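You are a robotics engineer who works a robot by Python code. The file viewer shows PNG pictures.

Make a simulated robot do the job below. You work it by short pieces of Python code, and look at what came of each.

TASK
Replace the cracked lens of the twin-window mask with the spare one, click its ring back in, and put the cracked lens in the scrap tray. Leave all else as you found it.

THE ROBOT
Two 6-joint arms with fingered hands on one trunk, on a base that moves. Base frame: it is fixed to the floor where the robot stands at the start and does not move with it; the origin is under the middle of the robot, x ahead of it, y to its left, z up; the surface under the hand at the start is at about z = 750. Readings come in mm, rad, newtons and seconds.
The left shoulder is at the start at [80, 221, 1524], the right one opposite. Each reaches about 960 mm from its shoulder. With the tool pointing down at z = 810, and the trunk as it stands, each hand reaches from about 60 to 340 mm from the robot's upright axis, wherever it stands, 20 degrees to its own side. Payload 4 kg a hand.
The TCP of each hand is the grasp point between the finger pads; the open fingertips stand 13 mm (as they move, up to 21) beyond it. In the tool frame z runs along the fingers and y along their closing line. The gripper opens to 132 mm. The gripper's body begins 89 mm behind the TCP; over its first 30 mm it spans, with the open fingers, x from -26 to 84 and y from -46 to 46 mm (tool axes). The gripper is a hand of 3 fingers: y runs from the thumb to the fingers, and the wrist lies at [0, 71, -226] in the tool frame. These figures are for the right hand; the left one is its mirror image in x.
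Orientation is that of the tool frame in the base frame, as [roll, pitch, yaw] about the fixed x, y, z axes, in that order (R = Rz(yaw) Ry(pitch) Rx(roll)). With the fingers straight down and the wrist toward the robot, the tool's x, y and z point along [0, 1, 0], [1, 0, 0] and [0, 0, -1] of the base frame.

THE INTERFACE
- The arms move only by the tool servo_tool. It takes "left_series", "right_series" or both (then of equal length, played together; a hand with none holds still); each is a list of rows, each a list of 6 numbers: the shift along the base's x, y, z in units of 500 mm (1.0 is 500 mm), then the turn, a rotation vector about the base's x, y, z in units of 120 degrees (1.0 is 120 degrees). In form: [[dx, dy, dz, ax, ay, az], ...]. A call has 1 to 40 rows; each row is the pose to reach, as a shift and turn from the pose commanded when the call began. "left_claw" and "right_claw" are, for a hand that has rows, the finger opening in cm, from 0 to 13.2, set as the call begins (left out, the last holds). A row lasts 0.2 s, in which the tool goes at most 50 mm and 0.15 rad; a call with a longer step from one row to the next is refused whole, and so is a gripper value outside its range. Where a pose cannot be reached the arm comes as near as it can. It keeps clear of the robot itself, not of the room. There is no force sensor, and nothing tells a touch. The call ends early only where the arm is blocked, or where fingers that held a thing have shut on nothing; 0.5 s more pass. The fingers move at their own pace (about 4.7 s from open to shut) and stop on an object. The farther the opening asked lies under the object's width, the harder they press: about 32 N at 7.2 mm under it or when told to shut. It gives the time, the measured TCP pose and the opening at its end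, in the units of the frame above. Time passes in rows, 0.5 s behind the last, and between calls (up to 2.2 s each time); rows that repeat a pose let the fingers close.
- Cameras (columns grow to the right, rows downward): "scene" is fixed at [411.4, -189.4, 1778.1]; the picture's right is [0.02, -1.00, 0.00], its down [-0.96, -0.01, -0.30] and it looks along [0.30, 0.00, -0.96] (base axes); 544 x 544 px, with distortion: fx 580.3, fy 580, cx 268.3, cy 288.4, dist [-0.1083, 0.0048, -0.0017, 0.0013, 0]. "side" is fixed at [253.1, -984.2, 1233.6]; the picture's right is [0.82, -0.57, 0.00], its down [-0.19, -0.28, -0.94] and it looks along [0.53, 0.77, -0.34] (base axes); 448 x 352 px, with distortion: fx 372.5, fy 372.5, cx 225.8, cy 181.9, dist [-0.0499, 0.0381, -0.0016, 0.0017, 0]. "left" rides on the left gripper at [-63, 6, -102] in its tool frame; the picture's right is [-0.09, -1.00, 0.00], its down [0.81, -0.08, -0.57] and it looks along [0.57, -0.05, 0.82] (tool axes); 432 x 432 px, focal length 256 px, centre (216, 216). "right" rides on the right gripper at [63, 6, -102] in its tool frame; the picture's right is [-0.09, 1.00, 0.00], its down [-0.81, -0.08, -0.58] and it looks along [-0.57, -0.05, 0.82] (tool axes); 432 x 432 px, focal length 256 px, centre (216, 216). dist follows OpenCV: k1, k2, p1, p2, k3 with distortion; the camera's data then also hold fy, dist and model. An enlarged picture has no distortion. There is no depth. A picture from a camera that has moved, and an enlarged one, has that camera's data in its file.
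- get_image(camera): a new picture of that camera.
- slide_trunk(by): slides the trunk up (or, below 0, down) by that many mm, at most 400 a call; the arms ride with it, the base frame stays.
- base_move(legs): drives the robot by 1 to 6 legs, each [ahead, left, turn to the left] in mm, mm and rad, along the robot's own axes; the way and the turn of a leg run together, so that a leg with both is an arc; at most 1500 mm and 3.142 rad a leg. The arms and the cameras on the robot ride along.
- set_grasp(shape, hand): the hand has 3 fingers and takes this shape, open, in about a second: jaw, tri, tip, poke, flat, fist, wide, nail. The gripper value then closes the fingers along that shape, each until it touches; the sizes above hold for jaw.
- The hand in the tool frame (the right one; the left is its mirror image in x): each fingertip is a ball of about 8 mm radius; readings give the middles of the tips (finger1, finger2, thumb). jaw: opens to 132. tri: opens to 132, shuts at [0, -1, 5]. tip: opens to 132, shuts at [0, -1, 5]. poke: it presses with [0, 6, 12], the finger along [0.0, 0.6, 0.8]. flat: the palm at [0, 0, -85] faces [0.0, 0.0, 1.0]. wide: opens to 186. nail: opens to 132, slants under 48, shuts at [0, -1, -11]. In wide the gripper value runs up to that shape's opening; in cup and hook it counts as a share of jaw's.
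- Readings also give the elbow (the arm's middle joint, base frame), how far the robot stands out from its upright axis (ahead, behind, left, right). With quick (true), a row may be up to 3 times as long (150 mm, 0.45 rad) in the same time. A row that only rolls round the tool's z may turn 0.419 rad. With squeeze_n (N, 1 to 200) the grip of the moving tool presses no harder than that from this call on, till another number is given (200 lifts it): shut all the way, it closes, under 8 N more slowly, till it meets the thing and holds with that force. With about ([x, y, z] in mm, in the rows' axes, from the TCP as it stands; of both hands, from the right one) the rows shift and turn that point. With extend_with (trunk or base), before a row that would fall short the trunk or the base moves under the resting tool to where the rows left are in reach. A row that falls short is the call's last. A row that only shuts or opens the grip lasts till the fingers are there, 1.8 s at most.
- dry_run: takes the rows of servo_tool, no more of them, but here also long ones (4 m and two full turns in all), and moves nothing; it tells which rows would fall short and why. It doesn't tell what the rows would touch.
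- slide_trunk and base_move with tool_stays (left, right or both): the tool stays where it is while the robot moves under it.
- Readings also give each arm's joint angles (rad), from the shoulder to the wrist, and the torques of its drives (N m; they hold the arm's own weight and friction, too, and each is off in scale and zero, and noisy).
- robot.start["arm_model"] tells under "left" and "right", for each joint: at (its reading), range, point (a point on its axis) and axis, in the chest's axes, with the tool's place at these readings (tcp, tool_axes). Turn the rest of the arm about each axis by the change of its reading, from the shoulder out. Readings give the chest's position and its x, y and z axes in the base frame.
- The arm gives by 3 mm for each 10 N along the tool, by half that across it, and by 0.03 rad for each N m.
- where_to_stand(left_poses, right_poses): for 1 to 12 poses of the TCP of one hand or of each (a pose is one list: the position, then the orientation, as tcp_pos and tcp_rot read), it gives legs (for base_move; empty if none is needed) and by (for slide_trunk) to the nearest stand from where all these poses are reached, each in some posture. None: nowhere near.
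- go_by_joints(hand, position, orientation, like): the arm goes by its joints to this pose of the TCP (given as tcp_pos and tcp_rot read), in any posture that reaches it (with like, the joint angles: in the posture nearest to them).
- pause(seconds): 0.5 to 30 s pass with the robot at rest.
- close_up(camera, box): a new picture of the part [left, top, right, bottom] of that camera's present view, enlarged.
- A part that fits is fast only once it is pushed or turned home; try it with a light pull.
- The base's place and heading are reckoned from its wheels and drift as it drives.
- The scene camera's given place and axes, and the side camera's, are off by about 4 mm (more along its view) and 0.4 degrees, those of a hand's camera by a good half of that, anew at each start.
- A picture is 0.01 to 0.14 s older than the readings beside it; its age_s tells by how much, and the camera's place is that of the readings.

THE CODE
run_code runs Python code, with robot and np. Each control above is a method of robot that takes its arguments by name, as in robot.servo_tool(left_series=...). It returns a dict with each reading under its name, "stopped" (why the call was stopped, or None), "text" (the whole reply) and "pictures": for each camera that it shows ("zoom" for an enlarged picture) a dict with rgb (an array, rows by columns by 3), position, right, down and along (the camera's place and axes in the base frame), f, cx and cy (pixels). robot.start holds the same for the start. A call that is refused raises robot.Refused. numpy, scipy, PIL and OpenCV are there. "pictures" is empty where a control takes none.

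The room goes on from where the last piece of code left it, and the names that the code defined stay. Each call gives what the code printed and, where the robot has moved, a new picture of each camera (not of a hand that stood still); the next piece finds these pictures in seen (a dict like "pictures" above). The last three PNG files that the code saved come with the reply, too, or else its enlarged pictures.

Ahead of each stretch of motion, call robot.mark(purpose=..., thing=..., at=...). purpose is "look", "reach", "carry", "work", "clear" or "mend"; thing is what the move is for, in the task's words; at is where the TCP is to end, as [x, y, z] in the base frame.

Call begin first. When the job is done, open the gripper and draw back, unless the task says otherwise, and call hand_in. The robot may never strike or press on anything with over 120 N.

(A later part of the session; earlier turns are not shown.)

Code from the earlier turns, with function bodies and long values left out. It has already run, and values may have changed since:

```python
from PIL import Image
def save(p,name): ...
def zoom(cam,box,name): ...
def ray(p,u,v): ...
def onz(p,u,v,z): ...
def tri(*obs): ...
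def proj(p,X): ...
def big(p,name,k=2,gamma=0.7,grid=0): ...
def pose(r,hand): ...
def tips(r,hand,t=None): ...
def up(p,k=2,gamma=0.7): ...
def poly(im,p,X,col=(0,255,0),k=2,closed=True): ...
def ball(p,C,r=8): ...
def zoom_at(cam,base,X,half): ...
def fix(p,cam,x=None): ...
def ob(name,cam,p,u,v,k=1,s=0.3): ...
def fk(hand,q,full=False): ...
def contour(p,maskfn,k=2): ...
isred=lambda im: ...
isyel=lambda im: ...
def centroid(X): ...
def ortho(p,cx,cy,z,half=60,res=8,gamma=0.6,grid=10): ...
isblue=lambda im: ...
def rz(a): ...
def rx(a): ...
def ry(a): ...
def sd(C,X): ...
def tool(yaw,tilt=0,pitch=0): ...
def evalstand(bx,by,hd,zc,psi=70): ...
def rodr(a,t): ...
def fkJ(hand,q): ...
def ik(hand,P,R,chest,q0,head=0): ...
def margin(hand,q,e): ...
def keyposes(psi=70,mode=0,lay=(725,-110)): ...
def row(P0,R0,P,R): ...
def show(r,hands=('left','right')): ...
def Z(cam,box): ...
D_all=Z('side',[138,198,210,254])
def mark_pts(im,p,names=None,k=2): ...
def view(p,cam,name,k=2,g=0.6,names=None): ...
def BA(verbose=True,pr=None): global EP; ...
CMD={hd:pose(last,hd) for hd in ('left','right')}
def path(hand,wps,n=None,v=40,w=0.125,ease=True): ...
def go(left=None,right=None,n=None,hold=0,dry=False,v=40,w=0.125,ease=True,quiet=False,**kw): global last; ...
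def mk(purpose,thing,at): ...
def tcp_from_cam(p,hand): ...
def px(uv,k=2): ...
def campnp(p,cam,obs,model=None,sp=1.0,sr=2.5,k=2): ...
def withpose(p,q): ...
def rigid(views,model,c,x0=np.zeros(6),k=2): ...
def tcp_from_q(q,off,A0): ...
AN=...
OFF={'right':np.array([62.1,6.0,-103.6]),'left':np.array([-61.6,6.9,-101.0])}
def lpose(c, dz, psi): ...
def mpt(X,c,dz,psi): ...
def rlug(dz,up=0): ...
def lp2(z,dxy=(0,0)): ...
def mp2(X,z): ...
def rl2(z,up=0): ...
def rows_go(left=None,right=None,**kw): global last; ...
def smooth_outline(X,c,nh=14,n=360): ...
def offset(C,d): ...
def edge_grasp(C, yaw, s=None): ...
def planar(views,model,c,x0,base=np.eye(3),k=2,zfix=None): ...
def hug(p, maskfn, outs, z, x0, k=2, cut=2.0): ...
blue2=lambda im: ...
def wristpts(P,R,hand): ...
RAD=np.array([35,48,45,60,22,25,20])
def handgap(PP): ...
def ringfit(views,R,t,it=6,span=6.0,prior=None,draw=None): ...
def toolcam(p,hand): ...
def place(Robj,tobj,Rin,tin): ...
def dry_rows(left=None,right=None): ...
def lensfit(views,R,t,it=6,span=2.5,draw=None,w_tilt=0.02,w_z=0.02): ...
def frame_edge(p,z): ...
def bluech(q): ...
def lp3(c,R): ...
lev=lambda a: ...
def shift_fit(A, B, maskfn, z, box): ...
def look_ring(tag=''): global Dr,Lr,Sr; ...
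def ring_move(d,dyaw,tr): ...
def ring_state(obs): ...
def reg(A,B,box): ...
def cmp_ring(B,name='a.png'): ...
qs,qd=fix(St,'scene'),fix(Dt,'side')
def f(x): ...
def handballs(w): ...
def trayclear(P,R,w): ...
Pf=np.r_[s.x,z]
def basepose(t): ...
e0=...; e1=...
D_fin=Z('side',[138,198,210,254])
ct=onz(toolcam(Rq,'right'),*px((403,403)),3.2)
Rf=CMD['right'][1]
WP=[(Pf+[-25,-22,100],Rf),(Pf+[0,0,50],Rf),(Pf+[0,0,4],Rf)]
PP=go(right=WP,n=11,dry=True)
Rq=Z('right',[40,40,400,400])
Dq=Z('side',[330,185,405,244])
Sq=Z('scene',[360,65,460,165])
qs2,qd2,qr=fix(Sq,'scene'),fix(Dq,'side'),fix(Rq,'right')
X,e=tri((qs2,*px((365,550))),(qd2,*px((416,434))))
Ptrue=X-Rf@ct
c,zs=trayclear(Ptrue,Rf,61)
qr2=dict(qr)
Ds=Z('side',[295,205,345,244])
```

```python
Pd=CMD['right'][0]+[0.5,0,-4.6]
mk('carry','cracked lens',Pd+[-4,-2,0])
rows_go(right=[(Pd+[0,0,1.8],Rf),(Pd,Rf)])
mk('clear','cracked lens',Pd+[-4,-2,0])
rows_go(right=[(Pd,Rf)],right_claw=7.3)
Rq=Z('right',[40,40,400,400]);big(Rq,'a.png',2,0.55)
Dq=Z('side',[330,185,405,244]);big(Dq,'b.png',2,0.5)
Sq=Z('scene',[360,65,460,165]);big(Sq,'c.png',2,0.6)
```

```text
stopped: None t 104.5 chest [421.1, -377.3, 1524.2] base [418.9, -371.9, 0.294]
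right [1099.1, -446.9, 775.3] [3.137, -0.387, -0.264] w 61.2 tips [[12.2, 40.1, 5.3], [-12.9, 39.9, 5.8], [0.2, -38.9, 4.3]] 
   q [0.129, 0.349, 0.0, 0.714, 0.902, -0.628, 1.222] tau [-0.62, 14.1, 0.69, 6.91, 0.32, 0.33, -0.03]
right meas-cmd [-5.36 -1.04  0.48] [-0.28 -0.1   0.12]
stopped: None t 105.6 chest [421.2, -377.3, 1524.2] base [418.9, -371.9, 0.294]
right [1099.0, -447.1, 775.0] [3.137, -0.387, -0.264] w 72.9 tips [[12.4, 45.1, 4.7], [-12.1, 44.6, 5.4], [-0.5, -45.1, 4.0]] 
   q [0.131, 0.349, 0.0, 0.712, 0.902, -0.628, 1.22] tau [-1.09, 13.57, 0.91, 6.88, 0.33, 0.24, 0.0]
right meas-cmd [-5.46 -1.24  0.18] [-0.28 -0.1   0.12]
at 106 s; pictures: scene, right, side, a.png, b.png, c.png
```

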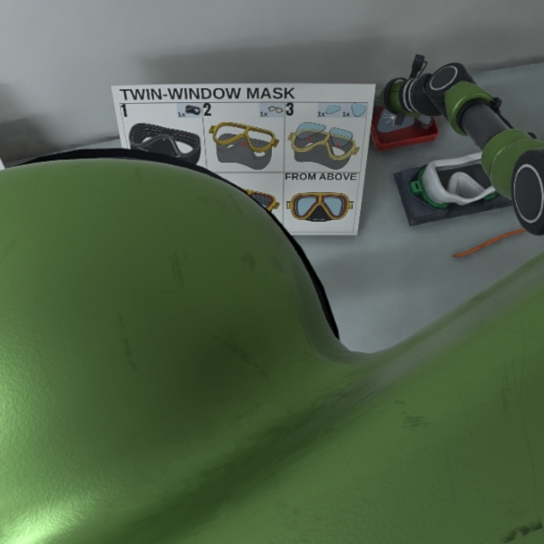

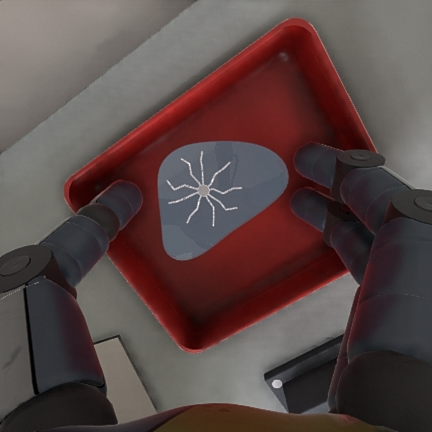

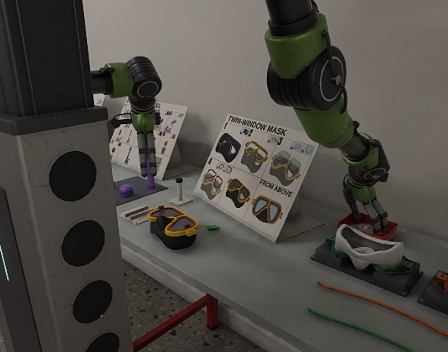

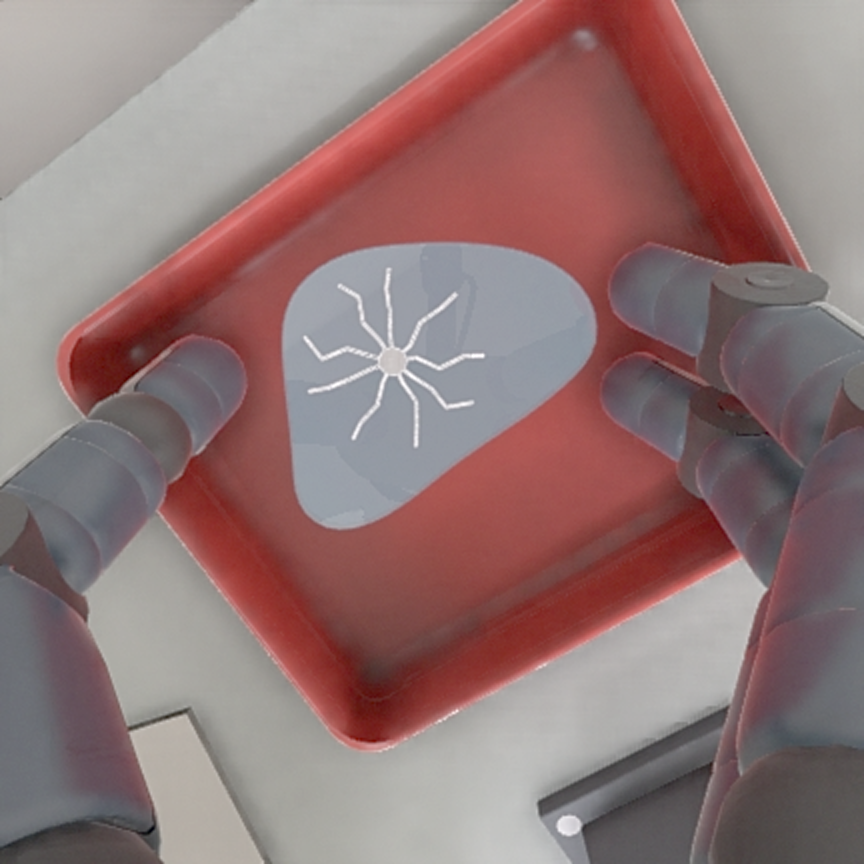

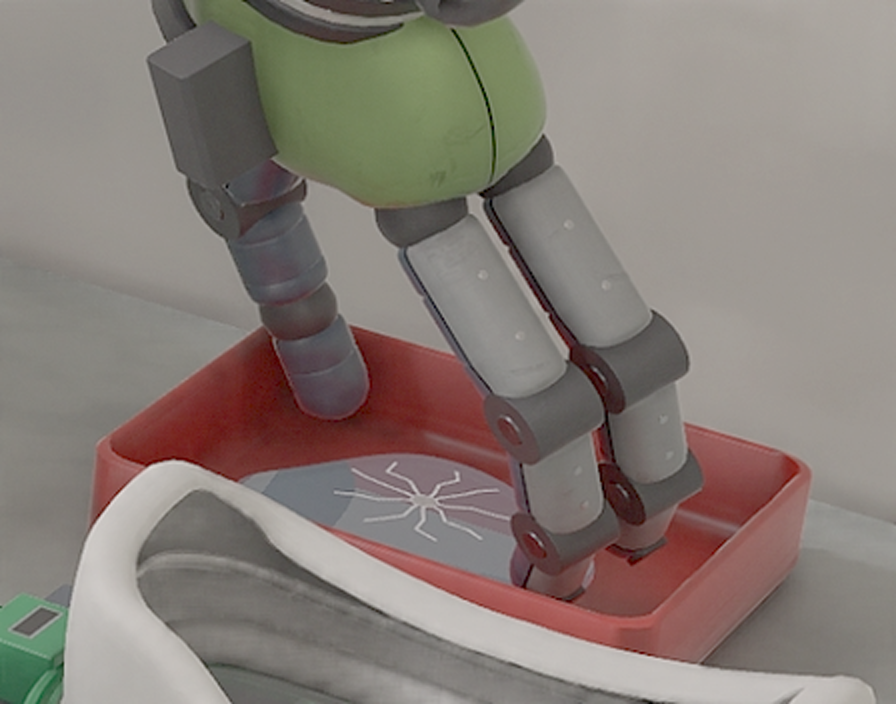

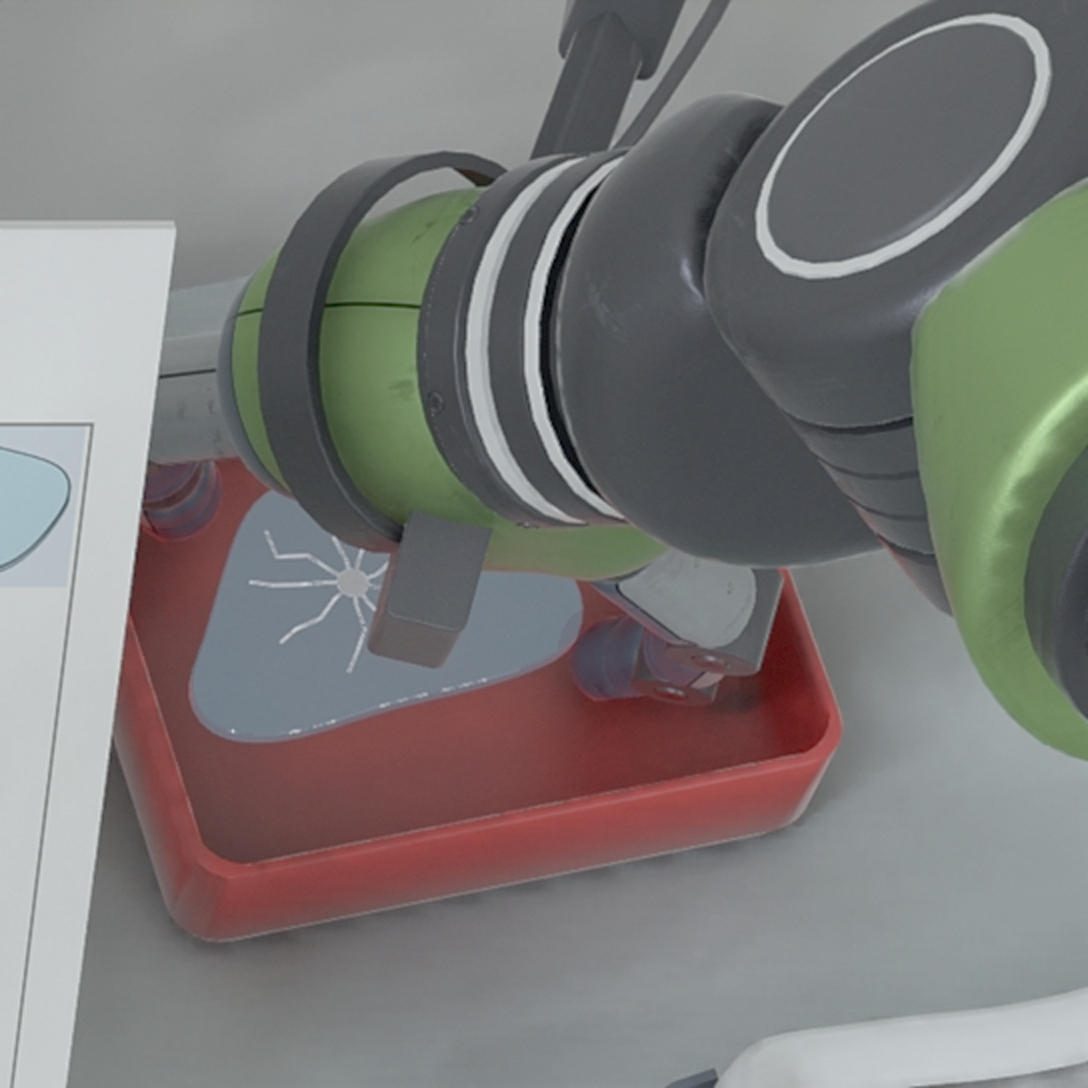

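```python
Pe=np.array([965,-550,945.])
mk('clear','scrap tray',Pe+[-4,-2,0])
rows_go(right=[(Pd+[0,0,8],Rf),(Pd+[-1,-1,28],Rf),(Pd+[-5,-5,58],Rf)])
go(right=[(Pd+[-40,-40,112],Rf),(Pe,Rf)],n=8,right_claw=13.2)
Sq=Z('scene',[355,70,465,180]);big(Sq,'a.png',2,0.6)
Lf=Z('left',[35,55,235,255]);big(Lf,'b.png',2,0.6)
D_end=Z('side',[138,198,210,254]);print(reg(D_fin,D_end,(160,212,375,245))[:,2])
now=robot.get_image(camera='side')['pictures']['side']
Image.fromarray(np.vstack([up(robot.start['pictures']['side'],2,0.6)[150:],up(now,2,0.6)[150:]])).save('c.png')
```

```text
stopped: None t 106.9 chest [421.4, -377.3, 1524.1] base [418.9, -371.9, 0.294]
right [1094.2, -454.1, 832.1] [3.137, -0.387, -0.266] w 72.8 tips [[12.4, 45.1, 4.7], [-12.1, 44.6, 5.4], [0.5, -46.4, 4.1]] 
   q [0.14, 0.216, 0.0, 1.096, 0.698, -0.812, 1.485] tau [-1.89, 12.09, 0.7, 7.8, 0.2, 0.29, 0.06]
right meas-cmd [-5.26 -3.24 -0.72] [-0.28 -0.1   0.  ]
stopped: None t 109.0 chest [421.2, -376.6, 1523.6] base [418.9, -371.9, 0.294]
right [961.7, -550.8, 946.9] [3.137, -0.389, -0.264] w 132.1 tips [[12.1, 74.0, 4.7], [-11.7, 73.8, 5.2], [0.0, -75.3, 4.4]] 
   q [0.396, -0.213, 0.0, 1.915, 0.658, -1.272, 1.532] tau [-1.6, 5.15, 0.54, 8.42, 0.41, 0.37, 0.05]
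right meas-cmd [-3.3 -0.8  1.9] [-0.31 -0.21  0.12]
[-0.99  0.04]
at 109 s; pictures: scene, right, side, a.png, b.png, c.png
```

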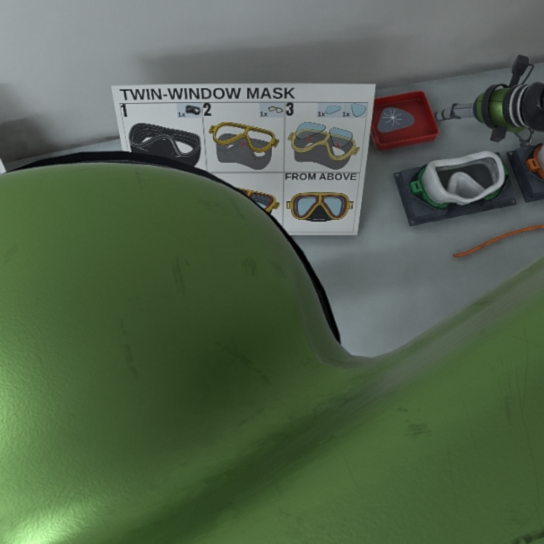

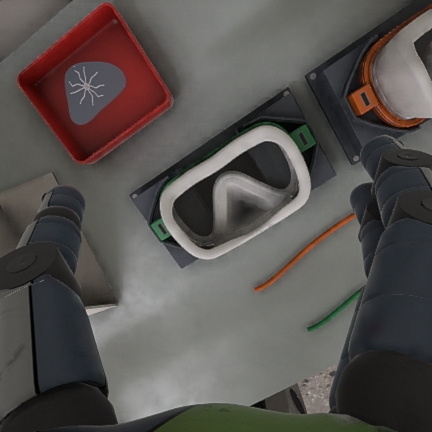

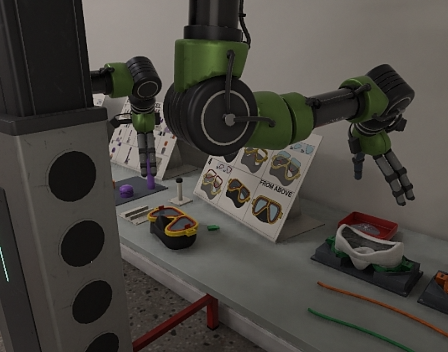

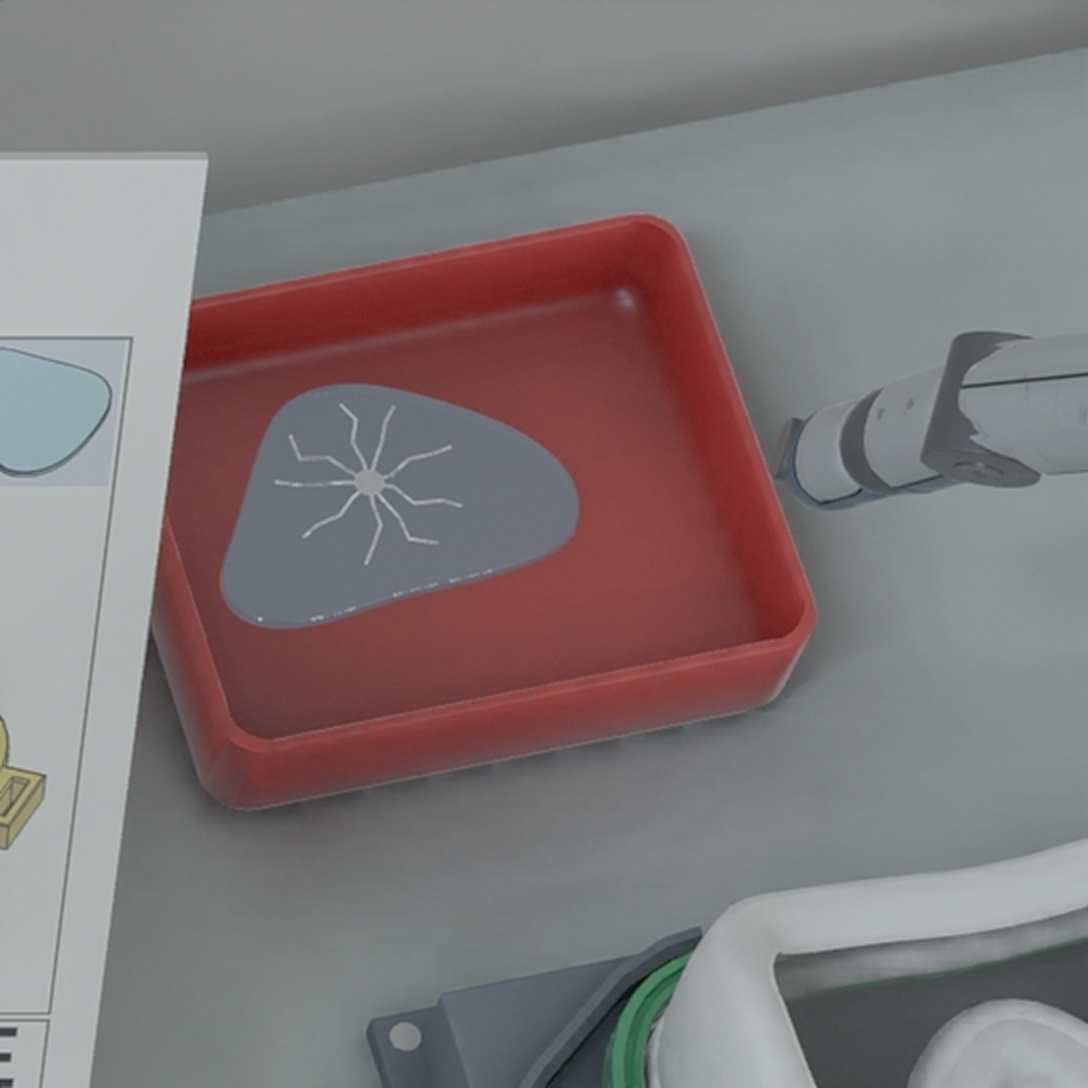

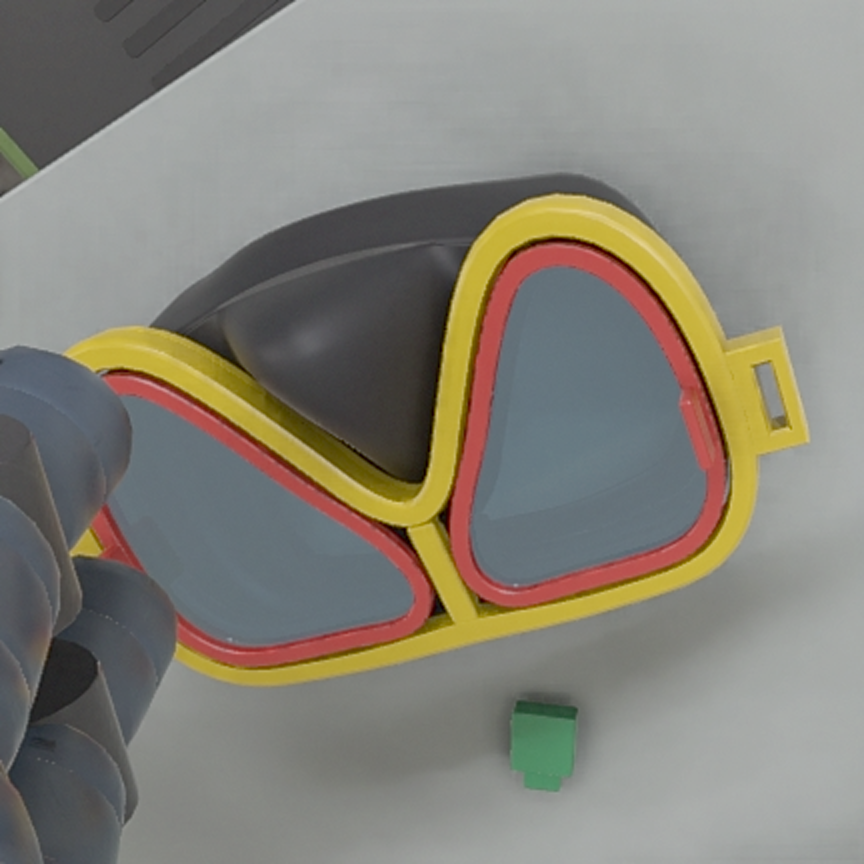

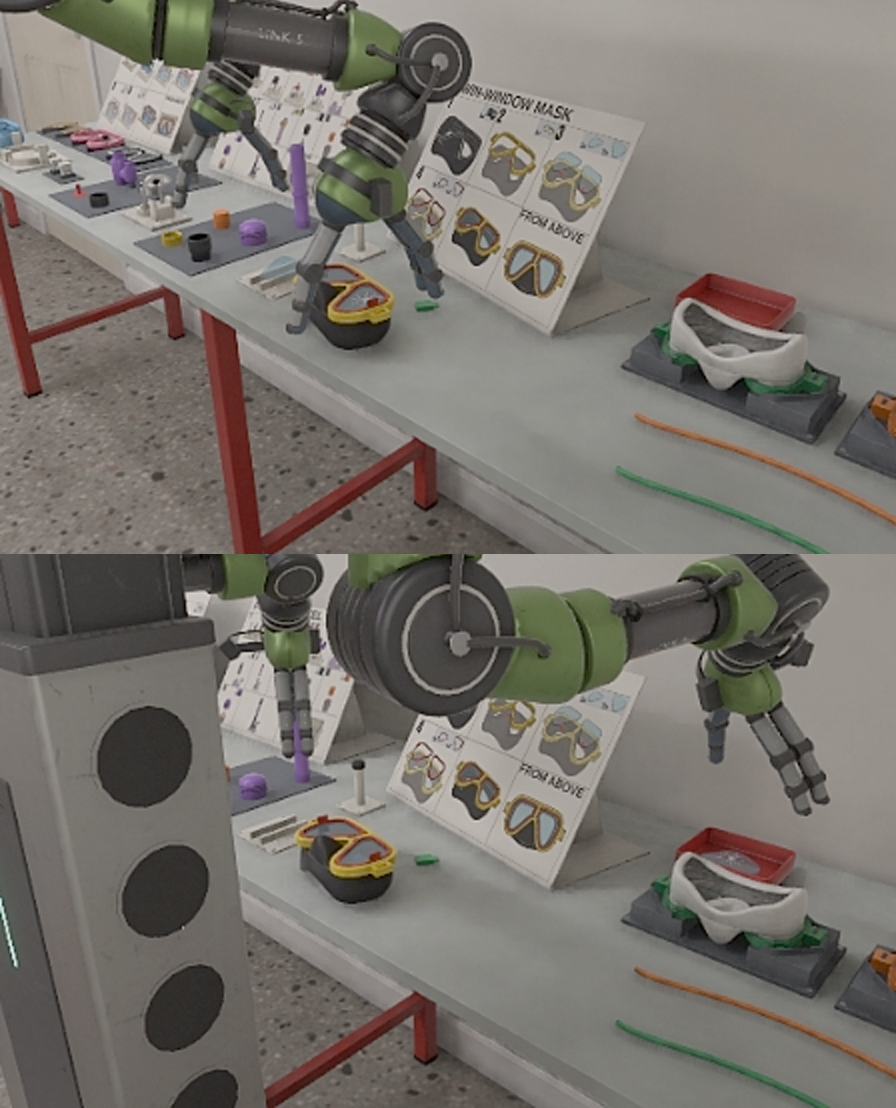

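```python
Image.fromarray(np.vstack([up(D_all,2,0.5)[60:660],up(D_end,2,0.5)[60:660]])).save('a.png')
cmp_ring(D_end,'b.png')
```

```text
frame shift [6.68 0.18]
at 109 s; pictures: a.png, b.png
```

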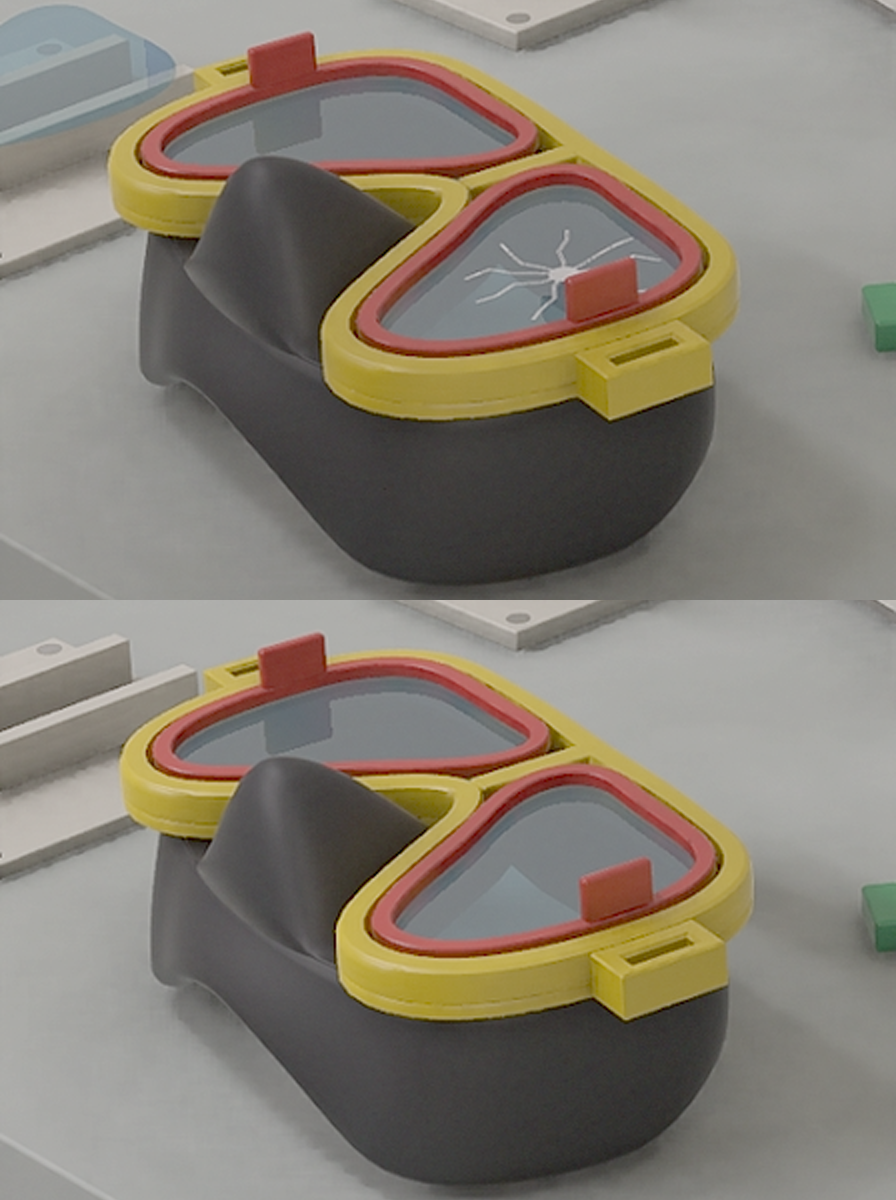

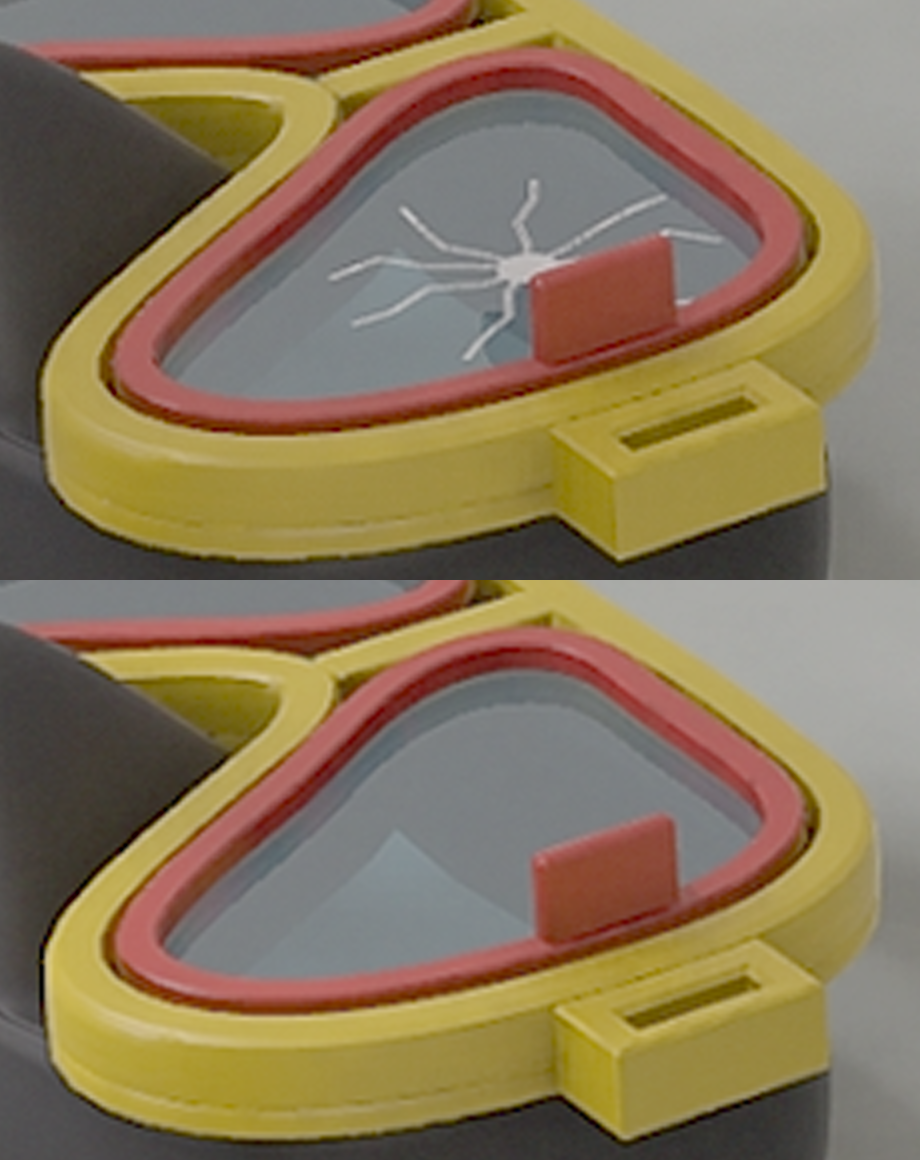

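Request:
hand_in()

```text
Handed in.
```

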